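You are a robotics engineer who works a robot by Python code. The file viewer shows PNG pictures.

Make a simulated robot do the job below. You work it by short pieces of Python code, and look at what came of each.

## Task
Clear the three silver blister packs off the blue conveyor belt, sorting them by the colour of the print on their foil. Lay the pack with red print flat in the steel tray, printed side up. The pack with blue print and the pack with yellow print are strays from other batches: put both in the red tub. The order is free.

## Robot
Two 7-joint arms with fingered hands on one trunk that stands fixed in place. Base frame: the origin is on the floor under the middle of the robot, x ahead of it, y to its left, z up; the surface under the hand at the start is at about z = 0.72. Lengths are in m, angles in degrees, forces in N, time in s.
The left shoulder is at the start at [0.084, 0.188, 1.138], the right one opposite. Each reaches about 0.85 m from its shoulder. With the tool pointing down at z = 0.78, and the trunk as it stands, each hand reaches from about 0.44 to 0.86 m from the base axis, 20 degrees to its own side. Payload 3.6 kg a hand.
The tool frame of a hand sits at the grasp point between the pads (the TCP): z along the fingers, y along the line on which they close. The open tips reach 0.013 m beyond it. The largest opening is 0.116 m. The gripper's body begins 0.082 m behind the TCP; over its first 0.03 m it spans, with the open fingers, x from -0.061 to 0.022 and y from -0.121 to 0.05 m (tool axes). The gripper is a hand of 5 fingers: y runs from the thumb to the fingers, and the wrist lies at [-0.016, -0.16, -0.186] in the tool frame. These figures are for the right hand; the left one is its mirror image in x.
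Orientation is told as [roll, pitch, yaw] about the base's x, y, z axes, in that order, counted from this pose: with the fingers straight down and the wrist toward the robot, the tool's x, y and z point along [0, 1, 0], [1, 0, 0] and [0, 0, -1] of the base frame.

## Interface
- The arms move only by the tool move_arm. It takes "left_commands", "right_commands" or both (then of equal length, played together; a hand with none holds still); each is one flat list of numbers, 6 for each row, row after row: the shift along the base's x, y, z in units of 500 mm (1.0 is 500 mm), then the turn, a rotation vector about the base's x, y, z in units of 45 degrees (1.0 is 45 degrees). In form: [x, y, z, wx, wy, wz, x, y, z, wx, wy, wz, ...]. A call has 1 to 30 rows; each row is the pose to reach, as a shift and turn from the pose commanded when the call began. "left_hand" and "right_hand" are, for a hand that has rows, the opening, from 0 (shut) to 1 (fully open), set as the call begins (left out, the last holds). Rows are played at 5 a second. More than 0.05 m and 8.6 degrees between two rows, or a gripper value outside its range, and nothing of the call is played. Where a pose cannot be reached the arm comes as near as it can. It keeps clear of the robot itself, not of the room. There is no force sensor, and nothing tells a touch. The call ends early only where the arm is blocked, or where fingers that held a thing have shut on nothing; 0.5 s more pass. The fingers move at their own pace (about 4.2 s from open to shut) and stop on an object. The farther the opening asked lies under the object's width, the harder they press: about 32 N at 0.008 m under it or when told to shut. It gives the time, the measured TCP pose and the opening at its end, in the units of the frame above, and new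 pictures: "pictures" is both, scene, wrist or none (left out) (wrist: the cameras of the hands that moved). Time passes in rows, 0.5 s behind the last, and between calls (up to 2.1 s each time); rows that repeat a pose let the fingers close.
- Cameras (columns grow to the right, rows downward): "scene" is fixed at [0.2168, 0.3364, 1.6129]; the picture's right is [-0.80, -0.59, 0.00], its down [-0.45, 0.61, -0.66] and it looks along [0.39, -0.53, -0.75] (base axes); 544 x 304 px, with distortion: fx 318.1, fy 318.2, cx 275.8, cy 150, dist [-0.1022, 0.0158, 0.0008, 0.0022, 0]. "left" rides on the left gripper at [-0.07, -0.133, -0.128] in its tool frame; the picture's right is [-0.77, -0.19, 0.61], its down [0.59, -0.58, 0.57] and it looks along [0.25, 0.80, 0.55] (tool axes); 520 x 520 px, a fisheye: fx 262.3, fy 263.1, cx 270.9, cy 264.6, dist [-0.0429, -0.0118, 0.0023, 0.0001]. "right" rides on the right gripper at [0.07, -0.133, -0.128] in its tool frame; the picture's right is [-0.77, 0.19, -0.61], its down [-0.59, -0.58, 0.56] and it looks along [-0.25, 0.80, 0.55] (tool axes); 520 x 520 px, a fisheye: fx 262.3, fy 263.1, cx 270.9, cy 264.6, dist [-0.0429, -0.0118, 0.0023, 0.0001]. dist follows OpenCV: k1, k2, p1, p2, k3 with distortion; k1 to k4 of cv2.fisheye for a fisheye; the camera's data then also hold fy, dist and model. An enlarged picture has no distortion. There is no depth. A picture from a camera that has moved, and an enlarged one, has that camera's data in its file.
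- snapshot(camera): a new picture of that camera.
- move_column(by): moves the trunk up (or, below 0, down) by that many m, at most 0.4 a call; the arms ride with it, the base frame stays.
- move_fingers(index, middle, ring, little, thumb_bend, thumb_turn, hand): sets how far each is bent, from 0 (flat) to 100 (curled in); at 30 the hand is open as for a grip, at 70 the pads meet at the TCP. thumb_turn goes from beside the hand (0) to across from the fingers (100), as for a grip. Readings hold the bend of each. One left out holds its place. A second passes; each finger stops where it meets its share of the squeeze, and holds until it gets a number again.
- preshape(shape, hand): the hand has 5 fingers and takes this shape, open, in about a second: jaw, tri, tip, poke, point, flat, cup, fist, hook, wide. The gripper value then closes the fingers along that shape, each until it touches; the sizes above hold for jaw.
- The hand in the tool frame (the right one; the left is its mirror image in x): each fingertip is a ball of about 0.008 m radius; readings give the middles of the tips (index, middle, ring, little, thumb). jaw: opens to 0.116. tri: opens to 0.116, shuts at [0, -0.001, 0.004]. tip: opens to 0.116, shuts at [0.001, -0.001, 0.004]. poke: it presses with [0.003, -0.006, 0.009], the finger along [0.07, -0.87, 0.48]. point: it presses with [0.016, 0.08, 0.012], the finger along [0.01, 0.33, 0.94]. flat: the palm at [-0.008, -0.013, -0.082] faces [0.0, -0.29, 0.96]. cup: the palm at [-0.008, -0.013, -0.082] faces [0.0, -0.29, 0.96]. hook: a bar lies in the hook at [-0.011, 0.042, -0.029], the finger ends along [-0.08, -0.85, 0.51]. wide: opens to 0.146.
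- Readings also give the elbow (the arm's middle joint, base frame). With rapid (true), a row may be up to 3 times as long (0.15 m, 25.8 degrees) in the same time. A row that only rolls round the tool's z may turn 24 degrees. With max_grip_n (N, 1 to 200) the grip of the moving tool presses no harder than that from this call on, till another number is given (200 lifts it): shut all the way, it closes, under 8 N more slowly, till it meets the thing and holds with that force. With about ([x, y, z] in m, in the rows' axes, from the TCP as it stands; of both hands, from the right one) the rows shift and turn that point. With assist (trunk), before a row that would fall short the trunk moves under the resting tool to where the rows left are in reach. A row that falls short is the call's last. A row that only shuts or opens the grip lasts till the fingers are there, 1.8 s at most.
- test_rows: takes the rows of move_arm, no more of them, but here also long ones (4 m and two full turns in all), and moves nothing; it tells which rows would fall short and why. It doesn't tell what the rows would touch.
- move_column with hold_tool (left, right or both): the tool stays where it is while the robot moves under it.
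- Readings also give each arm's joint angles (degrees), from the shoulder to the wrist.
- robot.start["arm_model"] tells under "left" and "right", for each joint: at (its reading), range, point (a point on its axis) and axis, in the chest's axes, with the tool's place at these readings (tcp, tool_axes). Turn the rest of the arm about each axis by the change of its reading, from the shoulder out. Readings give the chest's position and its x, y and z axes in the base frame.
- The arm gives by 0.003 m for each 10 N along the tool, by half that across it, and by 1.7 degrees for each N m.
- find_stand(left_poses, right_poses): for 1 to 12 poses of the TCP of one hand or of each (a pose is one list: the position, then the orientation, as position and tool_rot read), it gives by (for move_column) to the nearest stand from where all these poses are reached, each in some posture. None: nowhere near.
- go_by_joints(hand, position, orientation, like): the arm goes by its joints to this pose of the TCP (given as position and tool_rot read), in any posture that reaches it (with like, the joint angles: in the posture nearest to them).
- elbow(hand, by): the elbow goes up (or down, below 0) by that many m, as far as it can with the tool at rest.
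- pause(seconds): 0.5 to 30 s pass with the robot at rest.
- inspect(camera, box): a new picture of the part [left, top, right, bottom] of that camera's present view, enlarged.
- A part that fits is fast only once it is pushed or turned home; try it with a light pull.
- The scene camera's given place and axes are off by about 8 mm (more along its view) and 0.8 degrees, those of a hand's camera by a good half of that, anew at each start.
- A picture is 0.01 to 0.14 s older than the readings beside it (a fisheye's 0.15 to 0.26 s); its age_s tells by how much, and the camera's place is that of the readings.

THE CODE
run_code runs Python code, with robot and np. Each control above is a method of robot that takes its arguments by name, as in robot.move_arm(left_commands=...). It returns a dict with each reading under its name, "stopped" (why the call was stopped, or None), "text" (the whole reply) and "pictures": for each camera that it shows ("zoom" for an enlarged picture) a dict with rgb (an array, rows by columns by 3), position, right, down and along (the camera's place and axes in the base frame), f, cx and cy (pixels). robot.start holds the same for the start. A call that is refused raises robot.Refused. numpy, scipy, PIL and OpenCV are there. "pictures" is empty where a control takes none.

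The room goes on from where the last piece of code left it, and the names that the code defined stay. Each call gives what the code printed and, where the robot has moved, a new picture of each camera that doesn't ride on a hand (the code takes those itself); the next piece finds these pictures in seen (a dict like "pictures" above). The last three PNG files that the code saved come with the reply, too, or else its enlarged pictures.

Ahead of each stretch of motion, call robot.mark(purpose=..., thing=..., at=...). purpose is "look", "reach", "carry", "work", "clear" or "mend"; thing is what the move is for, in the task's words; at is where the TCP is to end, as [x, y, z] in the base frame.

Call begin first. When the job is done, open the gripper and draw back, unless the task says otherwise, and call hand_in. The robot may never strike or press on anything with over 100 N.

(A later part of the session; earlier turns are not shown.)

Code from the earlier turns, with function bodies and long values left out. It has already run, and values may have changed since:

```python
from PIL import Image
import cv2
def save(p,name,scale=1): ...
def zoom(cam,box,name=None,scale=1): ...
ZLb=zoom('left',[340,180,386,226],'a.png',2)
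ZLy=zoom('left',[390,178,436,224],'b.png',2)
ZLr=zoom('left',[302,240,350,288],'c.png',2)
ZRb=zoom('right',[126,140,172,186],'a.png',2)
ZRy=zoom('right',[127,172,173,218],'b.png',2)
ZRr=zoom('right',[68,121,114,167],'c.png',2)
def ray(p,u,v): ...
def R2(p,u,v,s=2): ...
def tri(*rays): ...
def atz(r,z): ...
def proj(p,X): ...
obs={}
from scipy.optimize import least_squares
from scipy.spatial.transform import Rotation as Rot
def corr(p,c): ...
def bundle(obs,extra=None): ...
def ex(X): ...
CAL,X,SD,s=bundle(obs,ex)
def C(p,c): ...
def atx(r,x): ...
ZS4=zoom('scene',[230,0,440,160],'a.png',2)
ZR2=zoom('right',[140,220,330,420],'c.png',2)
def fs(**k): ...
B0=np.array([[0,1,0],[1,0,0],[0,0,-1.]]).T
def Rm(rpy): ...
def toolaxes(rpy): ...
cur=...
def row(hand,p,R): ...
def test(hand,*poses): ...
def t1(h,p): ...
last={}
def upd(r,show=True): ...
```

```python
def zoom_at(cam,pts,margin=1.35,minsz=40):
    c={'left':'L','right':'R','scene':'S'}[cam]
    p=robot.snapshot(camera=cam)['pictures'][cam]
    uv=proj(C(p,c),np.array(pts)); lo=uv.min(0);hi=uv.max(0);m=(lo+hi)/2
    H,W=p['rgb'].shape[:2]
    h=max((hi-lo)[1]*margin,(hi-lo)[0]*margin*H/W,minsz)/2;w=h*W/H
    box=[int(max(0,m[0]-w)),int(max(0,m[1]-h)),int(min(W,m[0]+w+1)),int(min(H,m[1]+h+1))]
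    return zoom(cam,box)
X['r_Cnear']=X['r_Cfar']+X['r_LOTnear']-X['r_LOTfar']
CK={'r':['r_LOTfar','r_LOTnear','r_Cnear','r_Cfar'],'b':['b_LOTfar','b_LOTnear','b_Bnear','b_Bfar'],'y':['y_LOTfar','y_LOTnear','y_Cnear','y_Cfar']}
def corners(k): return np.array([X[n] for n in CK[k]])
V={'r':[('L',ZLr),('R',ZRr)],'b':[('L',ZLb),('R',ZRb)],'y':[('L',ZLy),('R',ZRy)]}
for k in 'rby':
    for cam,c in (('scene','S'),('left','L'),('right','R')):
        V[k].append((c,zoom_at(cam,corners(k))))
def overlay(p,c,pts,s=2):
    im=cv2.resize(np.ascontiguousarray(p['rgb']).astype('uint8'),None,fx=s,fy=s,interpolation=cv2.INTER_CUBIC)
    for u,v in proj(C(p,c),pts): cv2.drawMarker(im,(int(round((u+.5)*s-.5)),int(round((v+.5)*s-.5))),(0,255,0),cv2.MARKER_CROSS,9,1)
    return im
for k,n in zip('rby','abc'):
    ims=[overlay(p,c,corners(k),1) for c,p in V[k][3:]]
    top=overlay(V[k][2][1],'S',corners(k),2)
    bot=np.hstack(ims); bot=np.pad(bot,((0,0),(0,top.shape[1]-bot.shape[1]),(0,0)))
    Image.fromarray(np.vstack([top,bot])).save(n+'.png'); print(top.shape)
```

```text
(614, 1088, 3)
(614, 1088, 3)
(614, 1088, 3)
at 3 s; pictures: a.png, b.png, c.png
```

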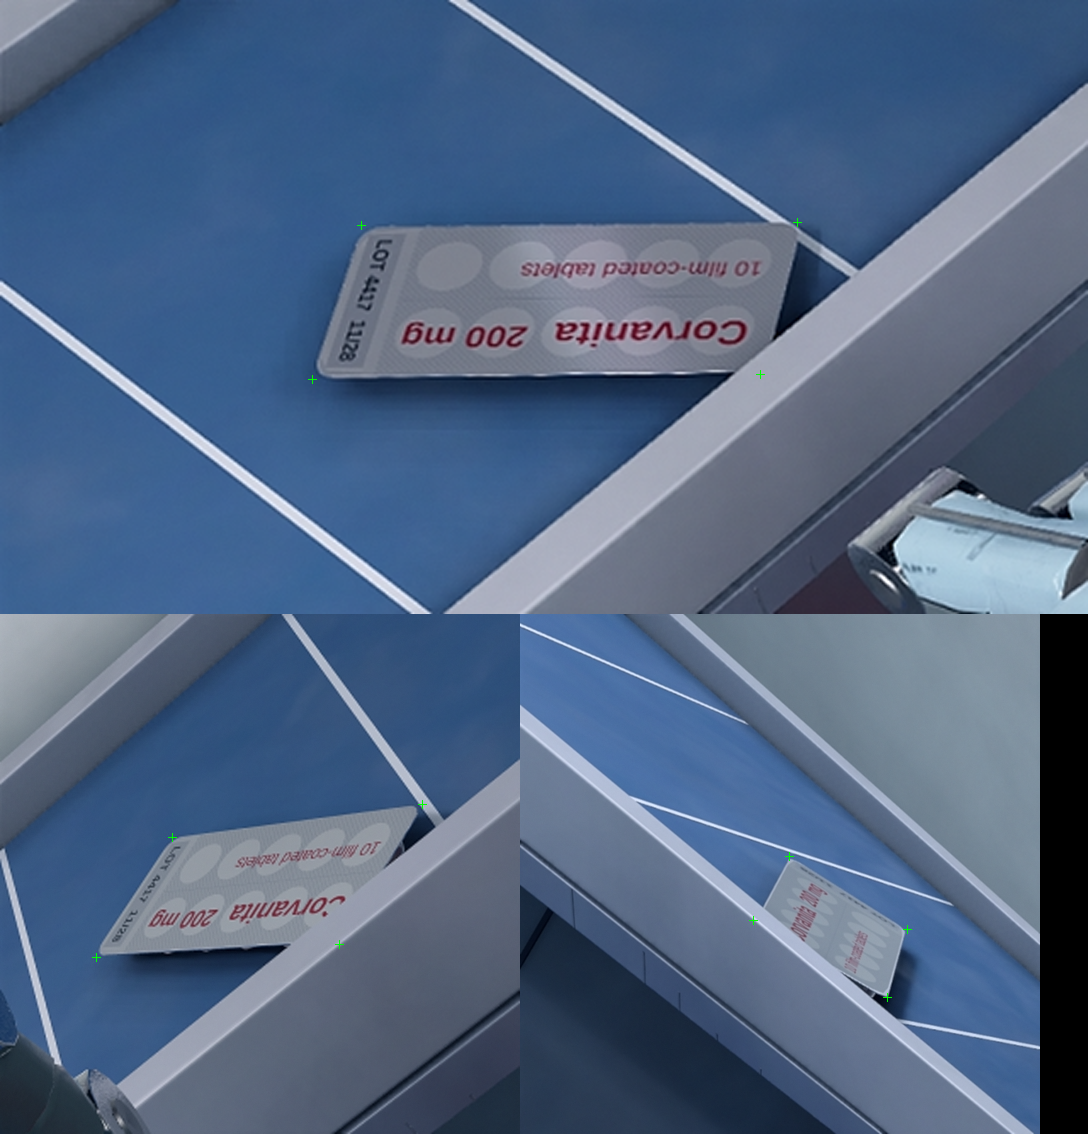

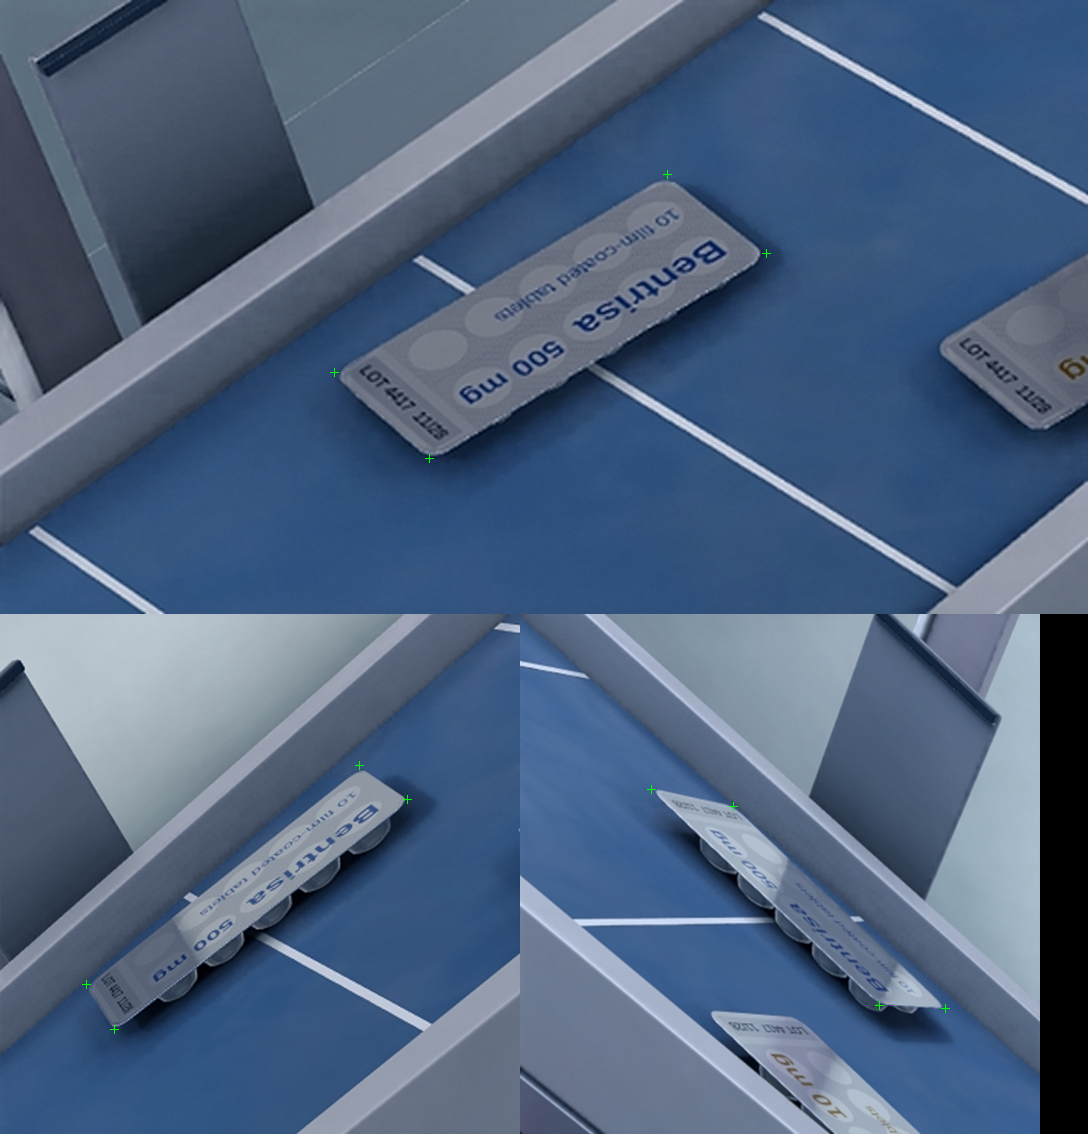

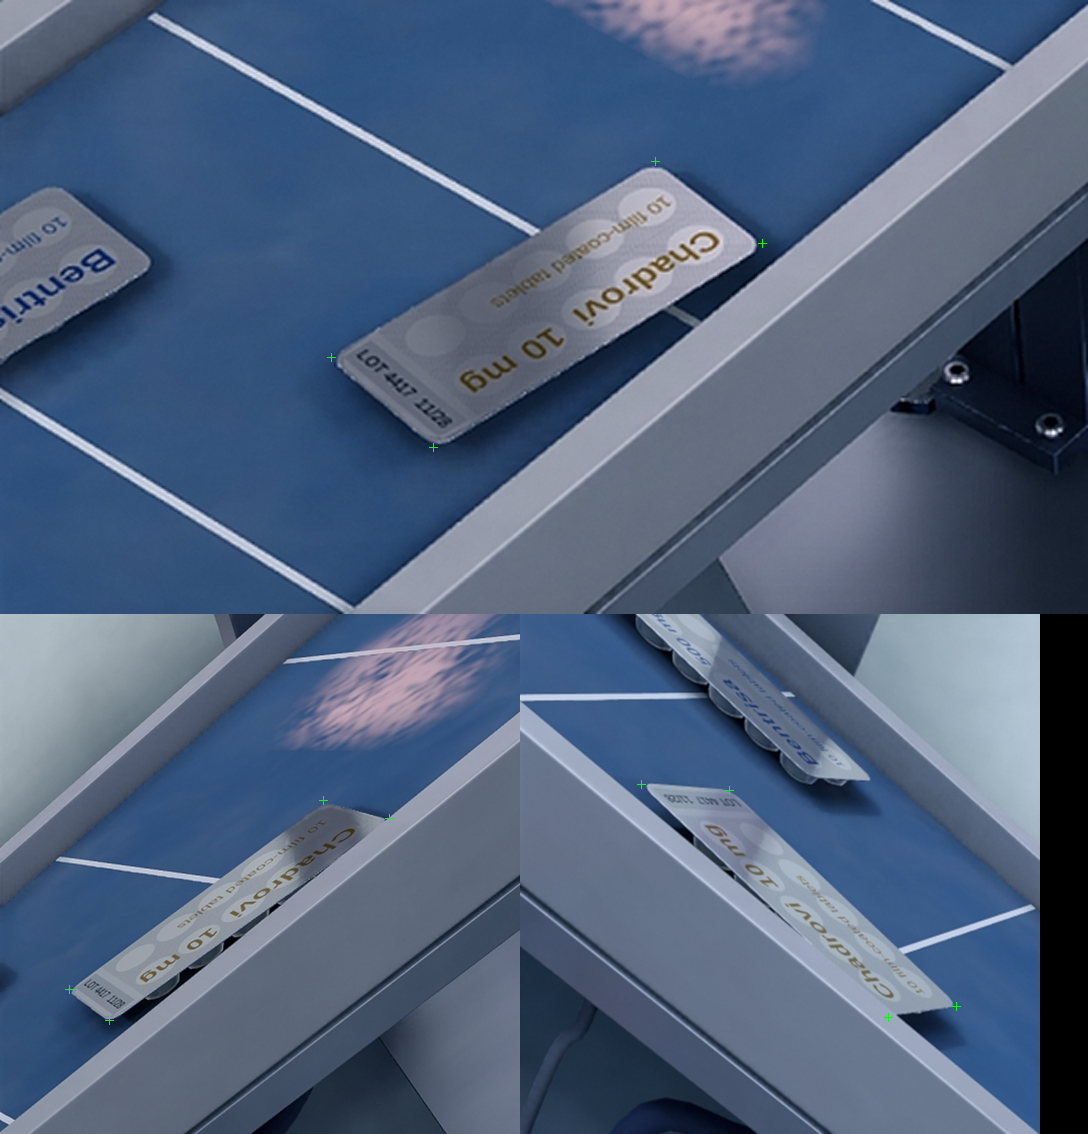

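```python
from scipy.spatial.transform import Slerp
from scipy.interpolate import PchipInterpolator
cur['left']=(np.array([0.5375,0.127,0.992]),Rm([0.05,0.05,0.05]))
cur['right']=(np.array([0.492,-0.339,0.9888]),Rm([0.05,0.05,0.0]))
def path(hand,wps,step=0.04,astep=7.0,n=None):
    p0,R0_=cur[hand]
    Pp=np.array([p0]+[w[:3] for w in wps]); Rs=[R0_]+[Rm(w[3:]) for w in wps]
    rv=np.array([np.degrees((R*R0_.inv()).as_rotvec()) for R in Rs])
    seg=np.maximum(np.linalg.norm(np.diff(Pp,axis=0),axis=1)/step,np.linalg.norm(np.diff(rv,axis=0),axis=1)/astep)+1e-6
    s=np.r_[0,np.cumsum(seg)]
    f=PchipInterpolator(s,np.c_[(Pp-p0)/0.5,rv/45])
    N=n or max(1,int(np.ceil(s[-1]*1.2)))
    while True:
        t=np.arange(1,N+1)/N; e=0.6*t+0.4*(3*t**2-2*t**3)
        rows=f(e*s[-1]); d=np.diff(np.vstack([np.zeros(6),rows]),axis=0)
        if n or (np.linalg.norm(d[:,:3],axis=1).max()*0.5<0.049 and np.linalg.norm(d[:,3:],axis=1).max()*45<8.4): break
        N+=1
    return rows,(Pp[-1],Rs[-1])
def brief(r,hands):
    print('t',r['t'],'stopped',r['stopped'])
    for h in hands:
        for k in ('position','tool_rot','opening','bend','fingertips','joint angles','elbow'): print(h,k,r.get(h+'_'+k))
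    ex=[l for l in r['text'].split('\n') if not l.startswith(('left_','right_','t:','chest axes','trunk'))]; print(ex)
def go(hand,wps,opening=None,dry=False,step=0.04,astep=7.0,n=None,**kw):
    rows,end=path(hand,wps,step,astep,n)
    a={hand+'_commands':[float(x) for x in rows.ravel()]}
    if dry: print(len(rows),robot.test_rows(**a)['text']); return
    if opening is not None: a[hand+'_hand']=float(opening)
    r=robot.move_arm(**a,**kw); cur[hand]=end; upd(r,False); brief(r,[hand]); return r
G=[0.788,0.107]
go('left',[[0.70,0.115,1.0,0,0,-35],G+[0.975,0,0,-52.3],G+[0.94,0,0,-52.3]],dry=True)
rows,_=path('left',[[0.70,0.115,1.0,0,0,-35],G+[0.975,0,0,-52.3]])
if 'every row' in robot.test_rows(left_commands=[float(x) for x in rows.ravel()])['text']:
    robot.mark(purpose='reach',thing='blister pack with red print',at=G+[0.943])
    r=go('left',[[0.70,0.115,1.0,0,0,-35],G+[0.975,0,0,-52.3]],opening=0.5)
```

```text
11 every row is in reach
left fingertips at the last pose, as now bent (base frame): [[0.82, 0.049, 0.935], [0.836, 0.061, 0.935], [0.792, 0.144, 0.985], [0.8, 0.152, 0.995], [0.747, 0.159, 0.936]]
t 5.9 stopped None
left position [0.7866, 0.1084, 0.9746]
left tool_rot [-0.3, 0.0, -52.4]
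left opening 0.0577
left bend [50.0, 50.0, 95.0, 96.0, 50.0, 100.0]
left fingertips [[-0.0088, 0.037, 0.0053], [0.0106, 0.0354, 0.0043], [0.0253, -0.0263, -0.0508], [0.0369, -0.0292, -0.0603], [0.0002, -0.038, 0.0051]]
left joint angles [108.6, 40.6, -29.2, 31.9, 83.9, -81.3, -39.0]
left elbow [0.4403, 0.2543, 1.0448]
["left joints allow a turn about the tool's z of: [0.0, -100.0]", 'chest position: [0.0934, 0.0, 0.9786]']
at 6 s; pictures: scene
```

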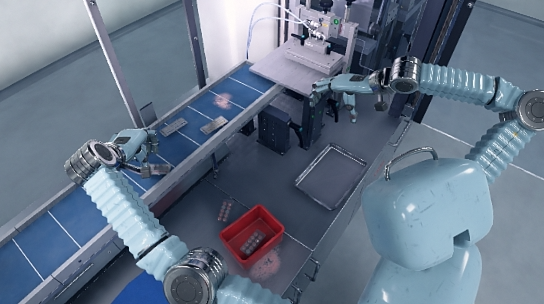

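```python
def tips(r,h):
    return np.array(r[h+'_position'])+np.array(r[h+'_fingertips'])@toolaxes(r[h+'_tool_rot']).T
def ov2(p,c,pts,balls,s=2,rad=0.008):
    im=overlay(p,c,pts,s); q=C(p,c)
    for b in balls:
        d=b-q['position'];d/=np.linalg.norm(d);u=np.cross(d,[0,0,1]);u/=np.linalg.norm(u);v=np.cross(d,u)
        a=np.linspace(0,2*np.pi,40)[:,None]
        uv=(proj(q,b+rad*(np.cos(a)*u+np.sin(a)*v))+.5)*s-.5
        cv2.polylines(im,[np.round(uv).astype(np.int32)],True,(255,255,0),1)
    return im
def look(h,pts,cams=('left','right','scene'),margin=1.6):
    rr=robot.snapshot(camera='scene')
    rr=rr if h+'_position' in rr else r
    T=tips(rr,h)[[0,1,4]]; print(rr[h+'_position'],rr[h+'_tool_rot'],rr[h+'_opening']);print(T)
    out={}
    for cam,n in zip(cams,'abc'):
        c=cam[0].upper(); p=zoom_at(cam,np.vstack([pts,T]),margin); out[c]=p
        Image.fromarray(ov2(p,c,pts,T)).save(n+'.png')
    return out
W1=look('left',corners('r'))
```

```text
[0.7866, 0.1084, 0.9746] [-0.3, 0.0, -52.4] 0.0577
[[0.8022 0.0737 0.9693]
 [0.8166 0.0868 0.9702]
 [0.7636 0.1386 0.9695]]
at 6 s; pictures: a.png, b.png, c.png
```

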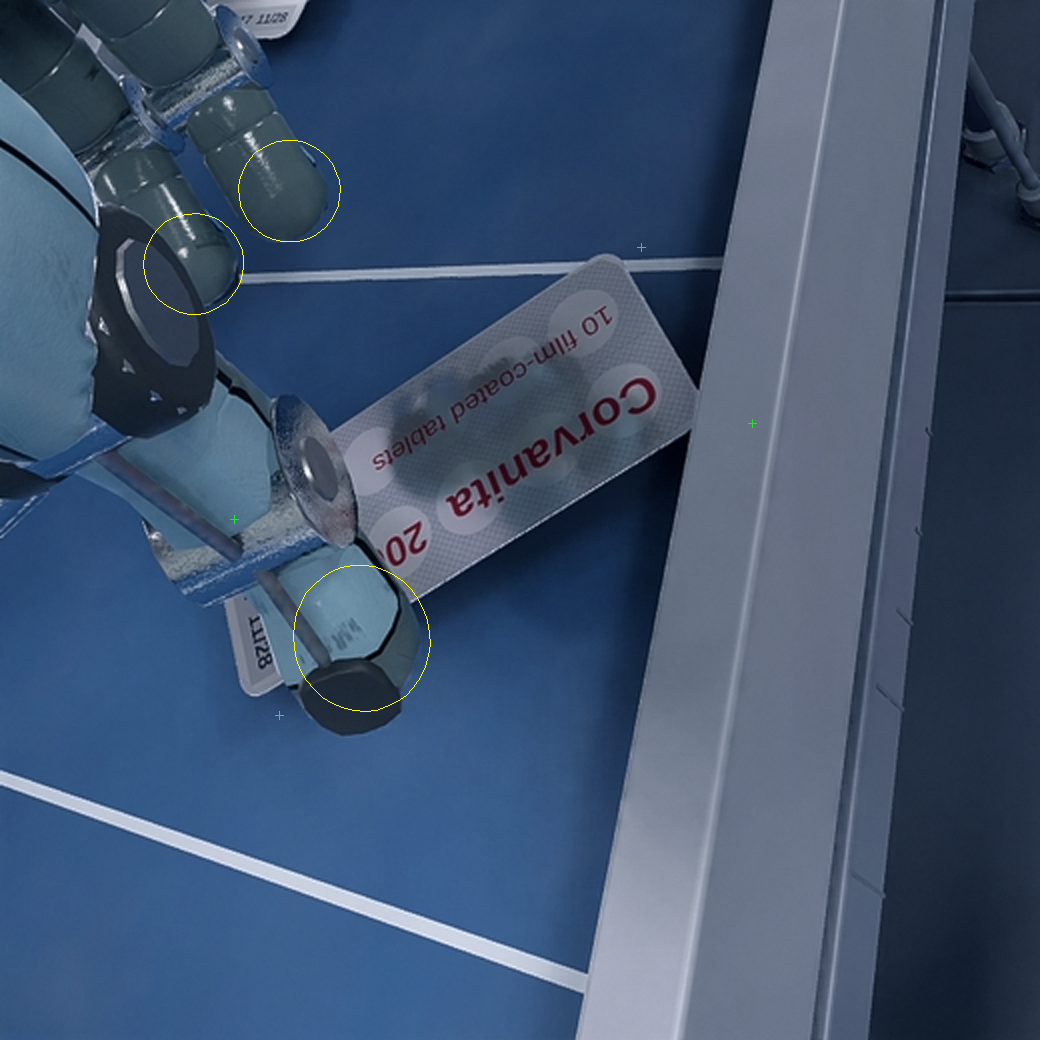

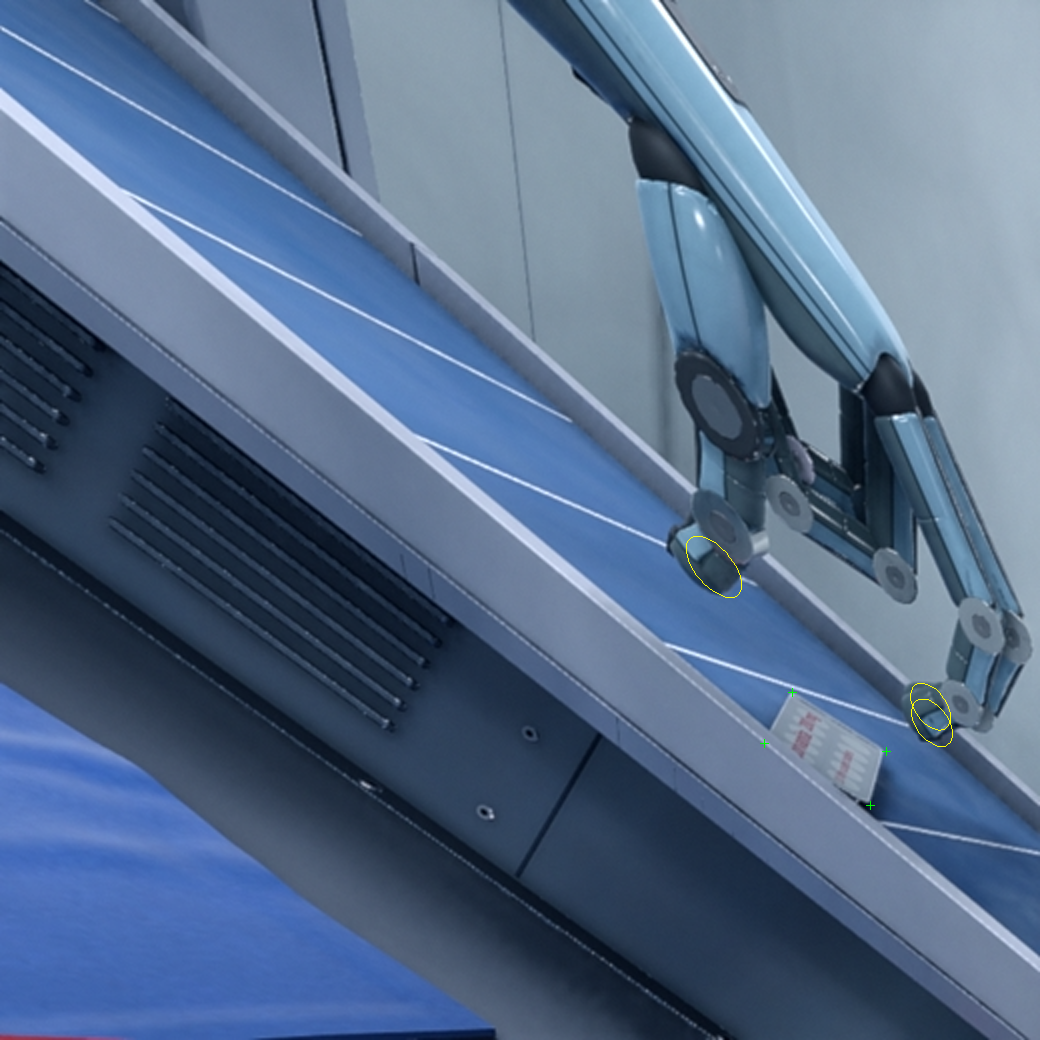

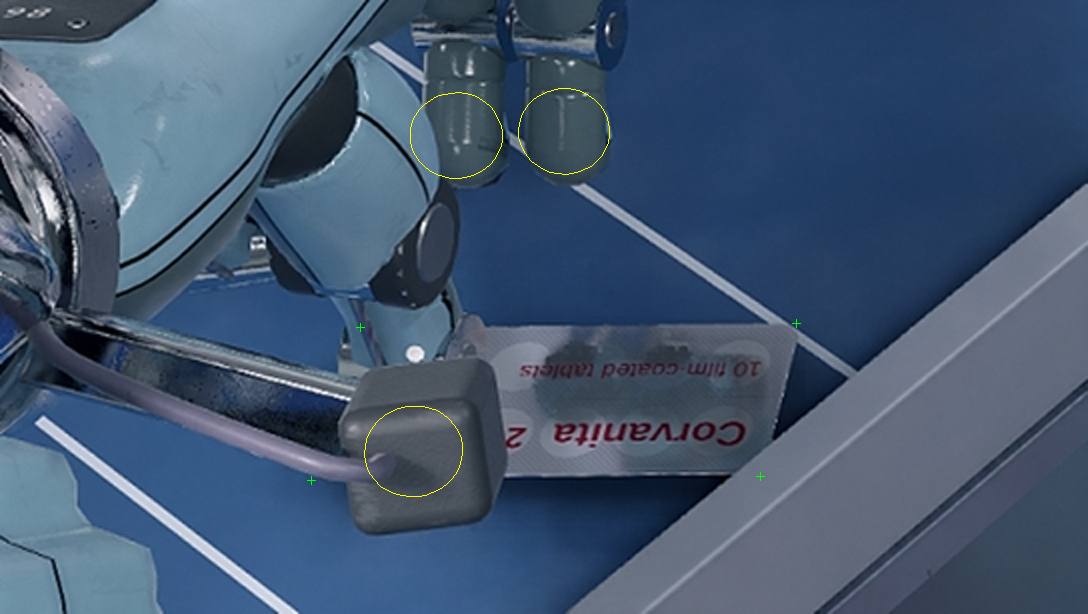

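```python
def add(k,c,p,uv,s=2):
    uv=tuple((np.array(uv,float)+.5)/s*2-.5); obs.setdefault(k,[]).append((c,p,uv))
add('r_Cfar','L',W1['L'],(611,247)); add('r_LOTnear','L',W1['L'],(245,701))
# second round views
for n,uv in zip(CK['r'],[(363,226),(314,378),None,(800,222)]):
    if uv: add(n,'S',V['r'][2][1],uv)
for n,uv in zip(CK['b'],[(335,373),(430,459),(766,254),(667,175)]): add(n,'S',V['b'][2][1],uv)
for n,uv in zip(CK['y'],[(331,360),(434,448),(762,244),(655,162)]): add(n,'S',V['y'][2][1],uv)
for n,uv in zip(CK['r'],[(173,224),(97,342),None,(421,190)]):
    if uv: add(n,'L',V['r'][3][1],uv,1)
for n,uv in zip(CK['b'],[(86,371),(114,415),(408,185),(360,152)]): add(n,'L',V['b'][3][1],uv,1)
for n,uv in zip(CK['b'],[(213,192),(131,175),(359,391),(425,394)]): add(n,'R',V['b'][4][1],uv,1)
for n,uv in zip(CK['y'],[(209,175),(122,170),None,(436,392)]):
    if uv: add(n,'R',V['y'][4][1],uv,1)
add('idx1','L',W1['L'],(281,194)); add('idx1','S',W1['S'],(566,142)); add('mid1','S',W1['S'],(467,146)); add('idx1','R',W1['R'],(928,718))
T1=tips(r,'left'); KN={'idx1':T1[0],'mid1':T1[1]}
def bundle2(obs,extra):
    keys=list(obs)
    X0=[X[k] if k in X else KN[k] if k in KN else tri(*[R2(C(p,c),*uv) for c,p,uv in obs[k]])[0] for k in keys]
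    views={};I=[];Cc=[];Vv=[];O=[];Bs=[];D=[];Sg=[]
    for i,k in enumerate(keys):
        for c,p,uv in obs[k]:
            B=np.stack([p['right'],p['down'],p['along']],1)
            o,d=R2(p,*uv); sig=max(0.0006,1.5/p['f'])*(3 if k.startswith(('tub_','tray_')) else 1)
            if k in KN: sig=0.0008/np.linalg.norm(KN[k]-o)
            v=views.setdefault((c,)+tuple(np.round(o,4)),len(views))
            I.append(i);Cc.append('LRS'.index(c));Vv.append(v);O.append(o);Bs.append(B);D.append(np.linalg.solve(B,d));Sg.append(sig)
    I,Cc,Vv,O,Bs,D,Sg=map(np.array,(I,Cc,Vv,O,Bs,D,Sg)); nv=len(views)
    def f(x):
        Cm=x[:18].reshape(3,6);Vm=x[18:18+6*nv].reshape(nv,6);Xx=x[18+6*nv:].reshape(-1,3)
        E=Cm[Cc]+Vm[Vv]
        v=Xx[I]-(O+np.einsum('nij,nj->ni',Bs,E[:,:3]));v/=np.linalg.norm(v,axis=1)[:,None]
        d=np.einsum('nij,nj->ni',Bs,Rot.from_rotvec(E[:,3:]).apply(D))
        s=np.array([.55,.55,1])[:,None]
        XD=dict(zip(keys,Xx))
        return np.r_[((v-d)/Sg[:,None]).ravel(),(Cm[:,:3]/(np.array([.005,.005,.008])*s)).ravel(),(Cm[:,3:]/(np.radians(.5)*s)).ravel(),(Vm[:,:3]/.0005).ravel(),(Vm[:,3:]/np.radians(.06)).ravel(),extra(XD),np.ravel([(XD[k]-KN[k])/0.0008 for k in KN])]
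    s=least_squares(f,np.r_[np.ravel([CAL[c] for c in 'LRS']),np.zeros(6*nv),np.ravel(X0)],loss='soft_l1',f_scale=2)
    sd=np.sqrt(np.diag(np.linalg.inv(s.jac.T@s.jac)));o=18+6*nv
    return dict(zip('LRS',s.x[:18].reshape(3,6))),dict(zip(keys,s.x[o:].reshape(-1,3))),dict(zip(keys,sd[o:].reshape(-1,3))),s
def refit():
    global CAL,X,SD
    CAL,X,SD,s=bundle2(obs,ex); print(s.cost)
    for c in CAL: print(c,CAL[c][:3],np.degrees(CAL[c][3:]))
    for k in X: print(k,X[k],SD[k])
    X['r_Cnear']=X['r_Cfar']+X['r_LOTnear']-X['r_LOTfar']
refit()
def virt(p,c,target,width,N=900):
    q=C(p,c); a=np.array(target)-q['position'];dist=np.linalg.norm(a);a/=dist
    rt=np.cross(a,[0,0,1]);rt/=np.linalg.norm(rt);dn=np.cross(a,rt)
    g=(np.arange(N)-N/2)/N*width;U,Vv=np.meshgrid(g,g)
    pts=np.array(target)+U.reshape(-1,1)*rt+Vv.reshape(-1,1)*dn
    uv=proj(q,pts).reshape(N,N,2).astype(np.float32)
    return cv2.remap(np.ascontiguousarray(p['rgb']).astype('uint8'),uv[...,0],uv[...,1],cv2.INTER_CUBIC)
p=zoom_at('right',np.vstack([corners('r'),T1[[0,1,4]],T1[[0,4]]+[0,0,0.04]]),1.1)
Image.fromarray(virt(p,'R',[0.787,0.108,0.975],0.16)).save('a.png')
ZS6=zoom('scene',[200,185,320,280],'b.png',2)
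```

```text
15.494718577105832
L [-0.0002 -0.0007 -0.002 ] [ 0.0633 -0.5853 -0.0667]
R [0.001  0.0027 0.0031] [-0.1849  0.3665 -0.0205]
S [0.0025 0.     0.0061] [ 0.2978  0.4762 -0.2322]
b_LOTfar [ 0.893  -0.0005  0.9325] [0.0014 0.0009 0.0013]
b_LOTnear [0.8584 0.0039 0.932 ] [0.0013 0.0009 0.0013]
b_Bnear [ 0.8478 -0.0793  0.9321] [0.0012 0.001  0.0012]
b_Bfar [ 0.8831 -0.0835  0.9324] [0.0013 0.001  0.0013]
y_LOTfar [ 0.7987 -0.0808  0.9325] [0.0012 0.0009 0.0013]
y_LOTnear [ 0.7647 -0.0756  0.9319] [0.0011 0.0009 0.0012]
y_Cnear [ 0.752  -0.1586  0.9319] [0.0012 0.0011 0.0013]
y_Cfar [ 0.7865 -0.1635  0.9323] [0.0012 0.0011 0.0013]
r_LOTfar [0.8309 0.1134 0.9322] [0.0013 0.0009 0.0013]
r_LOTnear [0.8087 0.1418 0.932 ] [0.0012 0.0009 0.0013]
r_Cfar [0.7647 0.0627 0.9321] [0.001  0.0008 0.0012]
line_b_far [ 0.9142 -0.0377  0.9248] [0.0018 0.0011 0.0015]
tray_farL [ 0.531  -0.2034  0.7339] [0.0065 0.0077 0.0144]
tray_farR [ 0.5227 -0.4417  0.743 ] [0.0085 0.0159 0.0211]
tray_nearR [ 0.3597 -0.4384  0.7416] [0.0053 0.0145 0.0194]
tray_nearL [ 0.3688 -0.1958  0.7368] [0.0046 0.0072 0.0134]
seam_edge [ 0.352  -0.0483  0.7185] [0.002  0.0022 0.0031]
tubpack1 [ 0.5275 -0.008   0.7222] [0.0031 0.003  0.0083]
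tubpack2 [ 0.4916 -0.0054  0.7258] [0.0028 0.003  0.0081]
tubpack3 [0.4923 0.0755 0.7249] [0.0027 0.0023 0.0075]
tub_nearR [ 0.4393 -0.0308  0.7861] [0.0057 0.0079 0.0192]
tub_nearL [0.47   0.1208 0.785 ] [0.0069 0.0054 0.0216]
tub_farR [ 0.5544 -0.0534  0.7837] [0.0139 0.0096 0.0362]
tub_farL [0.5821 0.0968 0.7928] [0.0186 0.0102 0.0447]
cloth_far [0.6984 0.1801 0.7185] [0.0043 0.0037 0.0037]
bolt [ 0.5844 -0.3756  0.7265] [0.0036 0.0048 0.0071]
idx1 [0.8022 0.0736 0.9695] [0.0007 0.0007 0.0007]
mid1 [0.8164 0.0864 0.9703] [0.0007 0.0007 0.0007]
at 6 s; pictures: a.png, b.png
```

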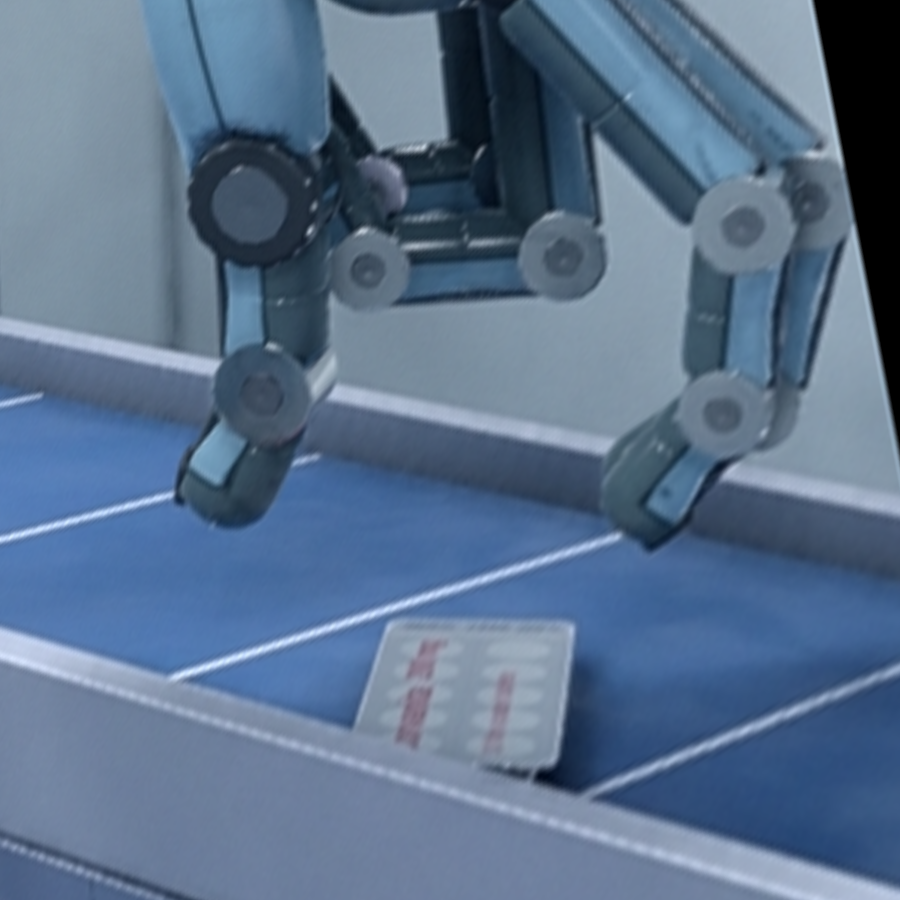

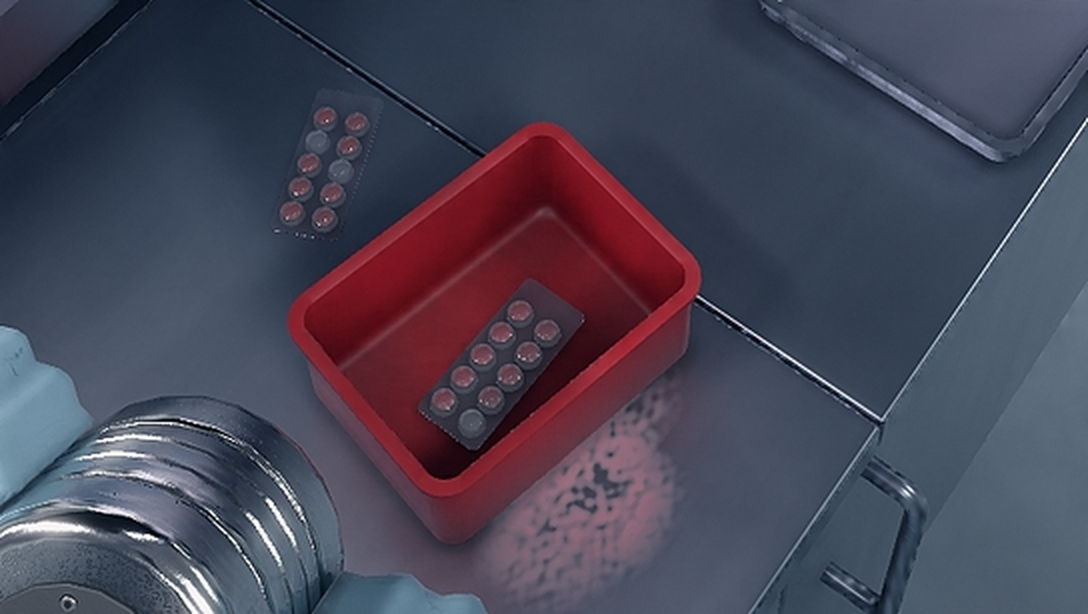

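```python
robot.mark(purpose='reach',thing='blister pack with red print',at=[0.789,0.104,0.939])
r=go('left',[[0.7898,0.1033,0.9392,0.1,0,-52.4]],n=4)
def look2(h,pts,width=0.14):
    o='right' if h=='left' else 'left'
    T=tips(r,h)[[0,1,4]]; print(T); out={}
    p=zoom_at(h,np.vstack([pts,T]),1.5);c=h[0].upper();out[c]=p;Image.fromarray(ov2(p,c,pts,T)).save('a.png')
    try:
        p=zoom_at(o,np.vstack([pts,T,T+[0,0,0.02]]),1.15);c=o[0].upper();out[c]=p;Image.fromarray(virt(p,c,r[h+'_position'],width)).save('b.png')
    except Exception as e: print('no side view',e)
    p=zoom_at('scene',np.vstack([pts,T]),1.8);out['S']=p;Image.fromarray(ov2(p,'S',pts,T)).save('c.png')
    return out
W2=look2('left',corners('r'))
```

```text
t 7.0 stopped None
left position [0.7885, 0.1034, 0.9397]
left tool_rot [-0.2, 0.0, -52.3]
left opening 0.0581
left bend [50.0, 50.0, 95.0, 96.0, 50.0, 100.0]
left fingertips [[-0.0088, 0.037, 0.0053], [0.0106, 0.0354, 0.0043], [0.0253, -0.0263, -0.0508], [0.0369, -0.0292, -0.0603], [0.0002, -0.038, 0.0051]]
left joint angles [102.3, 41.3, -28.3, 39.3, 83.6, -78.5, -36.7]
left elbow [0.4399, 0.2697, 1.0113]
["left joints allow a turn about the tool's z of: [0.0, -100.0]", 'chest position: [0.0932, 0.0, 0.9787]']
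[[0.8041 0.0687 0.9344]
 [0.8185 0.0819 0.9354]
 [0.7654 0.1336 0.9346]]
at 7 s; pictures: scene, a.png, b.png, c.png
```

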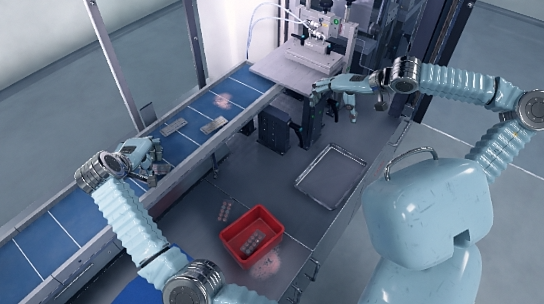

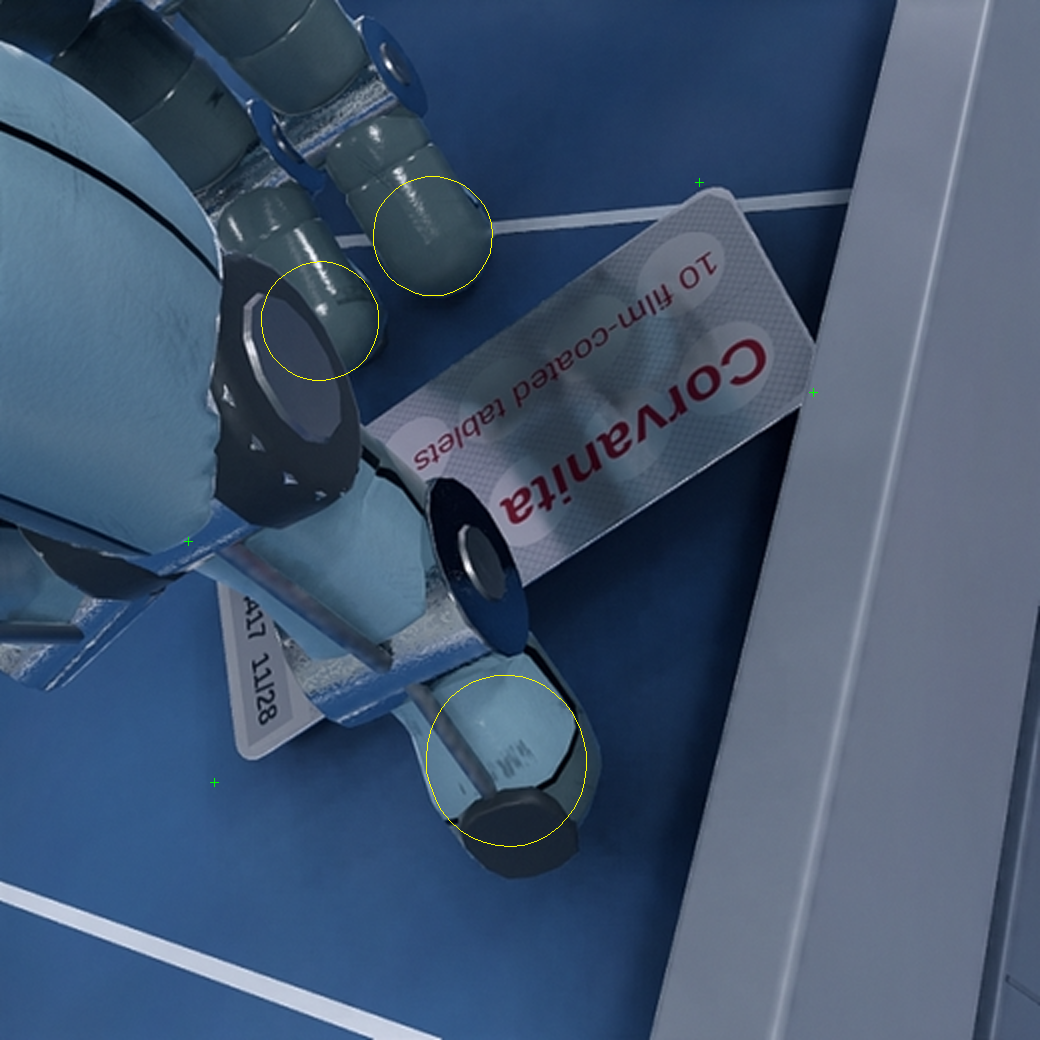

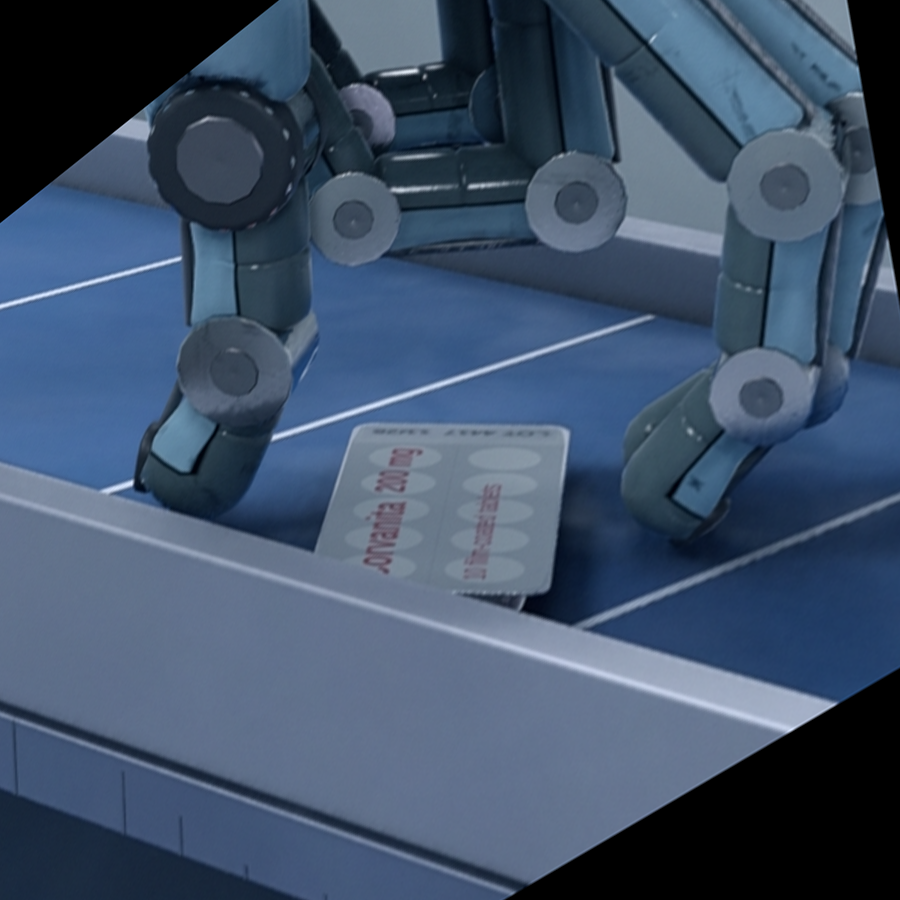

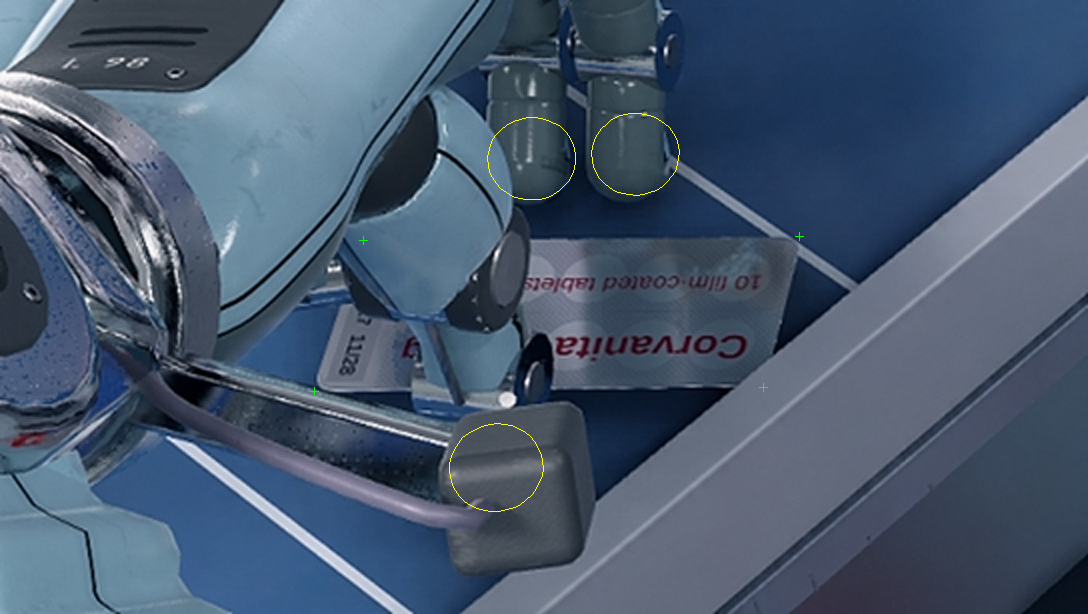

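```python
def vray(p,c,target,width,u,v,N=900):
    q=C(p,c); a=np.array(target)-q['position'];a/=np.linalg.norm(a)
    rt=np.cross(a,[0,0,1]);rt/=np.linalg.norm(rt);dn=np.cross(a,rt)
    d=np.array(target)+(u-N/2)/N*width*rt+(v-N/2)/N*width*dn-q['position']
    return q['position'],d/np.linalg.norm(d)
print(tri(vray(W2['R'],'R',r['left_position'],0.14,674,487),R2(C(W2['S'],'S'),628,160)))
print('Cfar',tri(vray(W2['R'],'R',r['left_position'],0.14,551,597),R2(C(W2['S'],'S'),800,238)))
print('LOTnear',tri(vray(W2['R'],'R',r['left_position'],0.14,355,423),R2(C(W2['S'],'S'),315,391)))
```

```text
(array([0.803 , 0.071 , 0.9366]), [np.float64(0.0006298860497695646), np.float64(0.0006298860497698553)])
Cfar (array([0.7647, 0.0627, 0.9314]), [np.float64(0.00017297200770450888), np.float64(0.00017297200770442588)])
LOTnear (array([0.8083, 0.1418, 0.9321]), [np.float64(0.00020447802459777417), np.float64(0.00020447802459763644)])
at 7 s; pictures: none, as the robot has not moved
```

```python
def close(hand,d=(0,0,0),n=6,force=8,val=0.0):
    rows=np.tile(np.r_[np.array(d)/0.5,0,0,0],(n,1))
    r=robot.move_arm(**{hand+'_commands':[float(x) for x in rows.ravel()],hand+'_hand':val},max_grip_n=force)
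    cur[hand]=(cur[hand][0]+np.array(d),cur[hand][1]); brief(r,[hand]); return r
r=close('left',(0.0005,-0.0007,-0.0022))
W3=look2('left',corners('r'))
```

```text
t 8.6 stopped None
left position [0.79, 0.1033, 0.9398]
left tool_rot [-0.3, -0.1, -52.3]
left opening 0.0309
left bend [58.0, 59.0, 97.0, 98.0, 60.0, 100.0]
left fingertips [[-0.0091, 0.0248, 0.0041], [0.0091, 0.0245, 0.004], [0.0246, -0.0282, -0.0552], [0.0359, -0.0294, -0.0642], [-0.0002, -0.0225, 0.0041]]
left joint angles [102.4, 41.0, -28.3, 38.8, 83.6, -78.3, -37.0]
left elbow [0.4413, 0.2672, 1.0115]
["left joints allow a turn about the tool's z of: [0.0, -100.0]", 'chest position: [0.0929, -0.0001, 0.9787]']
[[0.798  0.0781 0.9358]
 [0.8122 0.0895 0.9358]
 [0.7761 0.121  0.9357]]
at 9 s; pictures: scene, a.png, b.png, c.png
```

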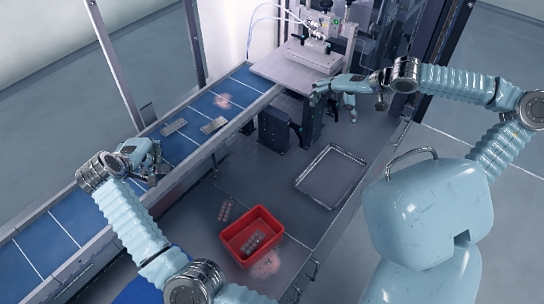

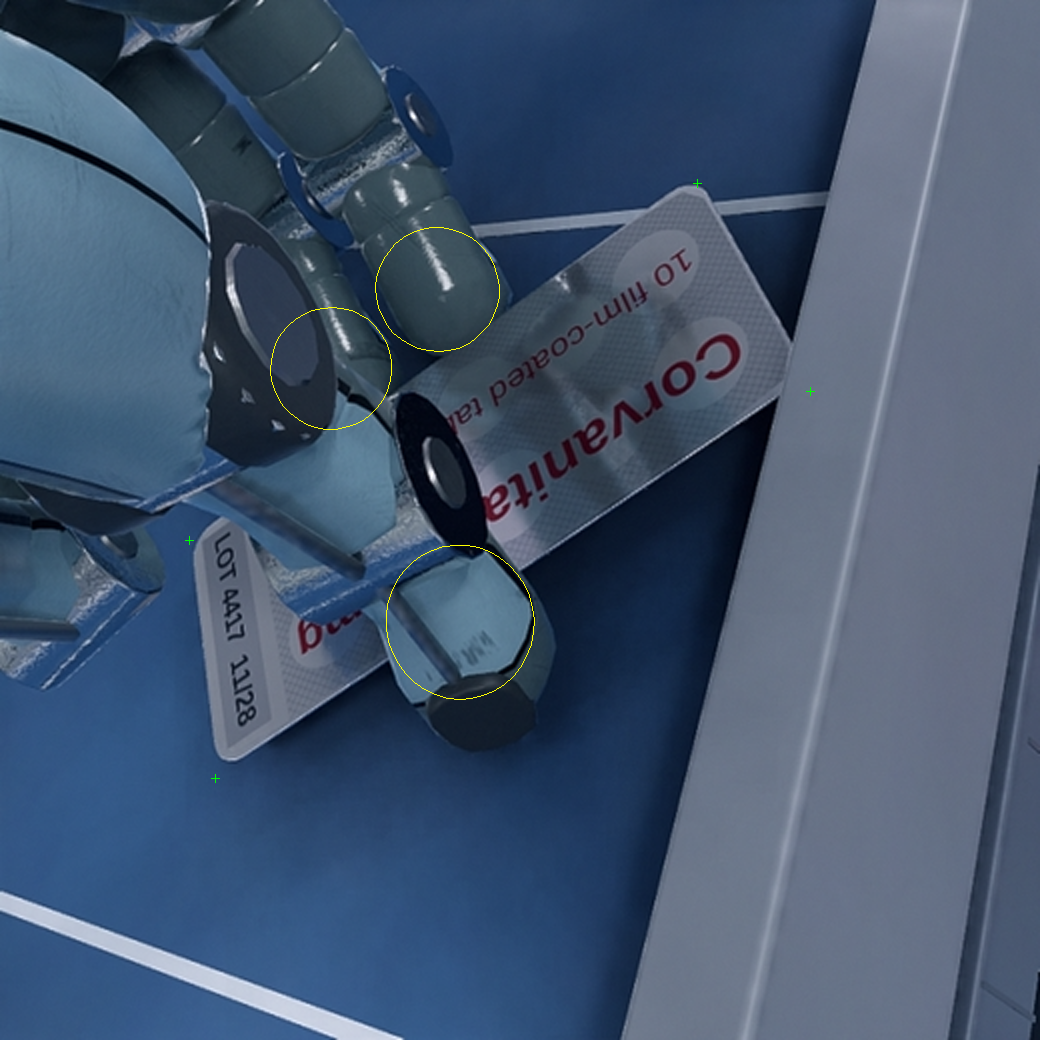

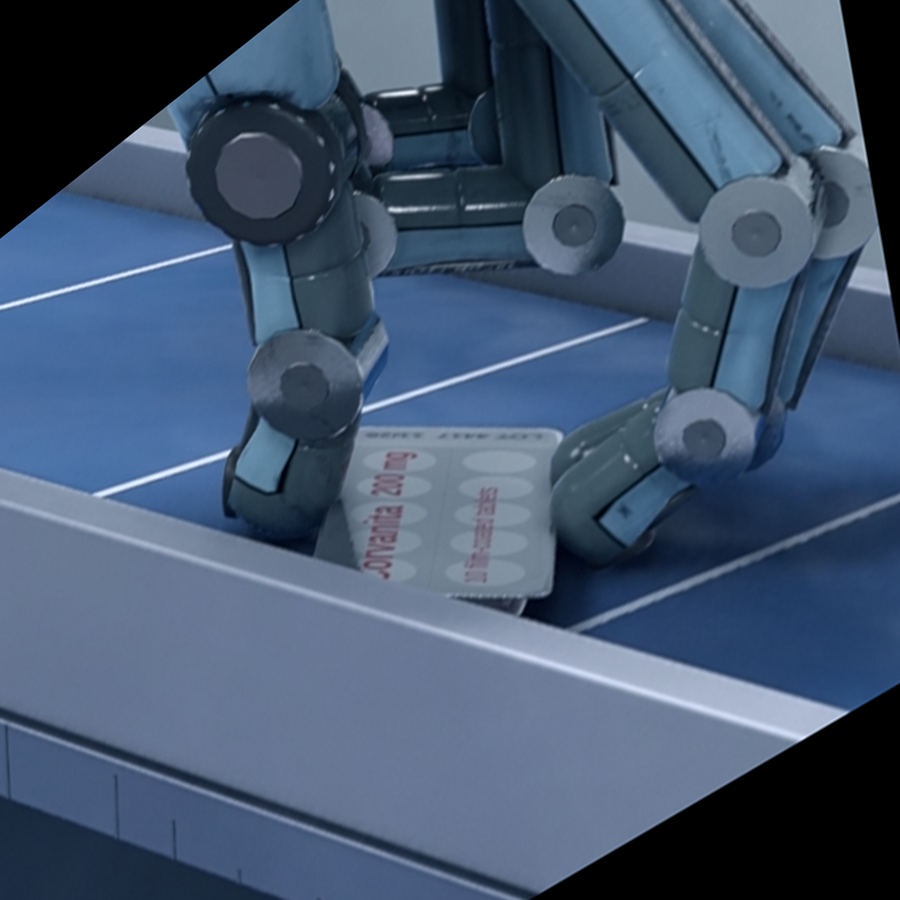

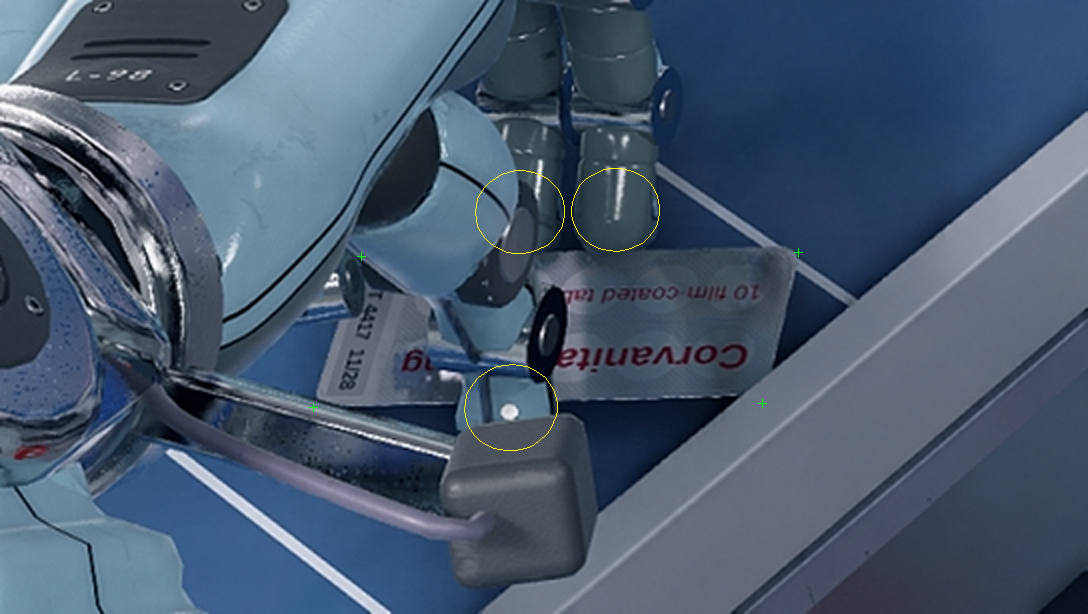

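```python
robot.mark(purpose='carry',thing='blister pack with red print',at=[0.447,-0.275,0.738])
r=go('left',[[0.7915,0.1026,0.975,0.1,0,-52.4]],n=4)
W4=look2('left',corners('r')+[0,0,0.036])
```

```text
t 9.8 stopped stopped in row 4 (left hand): the held thing left the tool; the commanded pose is now the measured one
left position [0.7911, 0.1033, 0.9747]
left tool_rot [-0.1, 0.0, -52.4]
left opening 0.0178
left bend [66.0, 66.0, 95.0, 96.0, 61.0, 100.0]
left fingertips [[-0.0094, 0.0139, 0.0045], [0.0091, 0.0131, 0.0038], [0.0251, -0.0268, -0.0511], [0.036, -0.0286, -0.0602], [0.0004, -0.0145, 0.004]]
left joint angles [109.5, 39.4, -28.5, 29.6, 82.8, -81.0, -39.9]
left elbow [0.4383, 0.2463, 1.0451]
["left joints allow a turn about the tool's z of: [0.0, -100.0]", 'chest position: [0.0933, -0.0001, 0.9786]', 'stopped in row 4 (left hand): the held thing left the tool; the commanded pose is now the measured one']
[[0.7921 0.0865 0.9702]
 [0.8063 0.0985 0.9709]
 [0.7826 0.115  0.9707]]
at 10 s; pictures: scene, a.png, b.png, c.png
```

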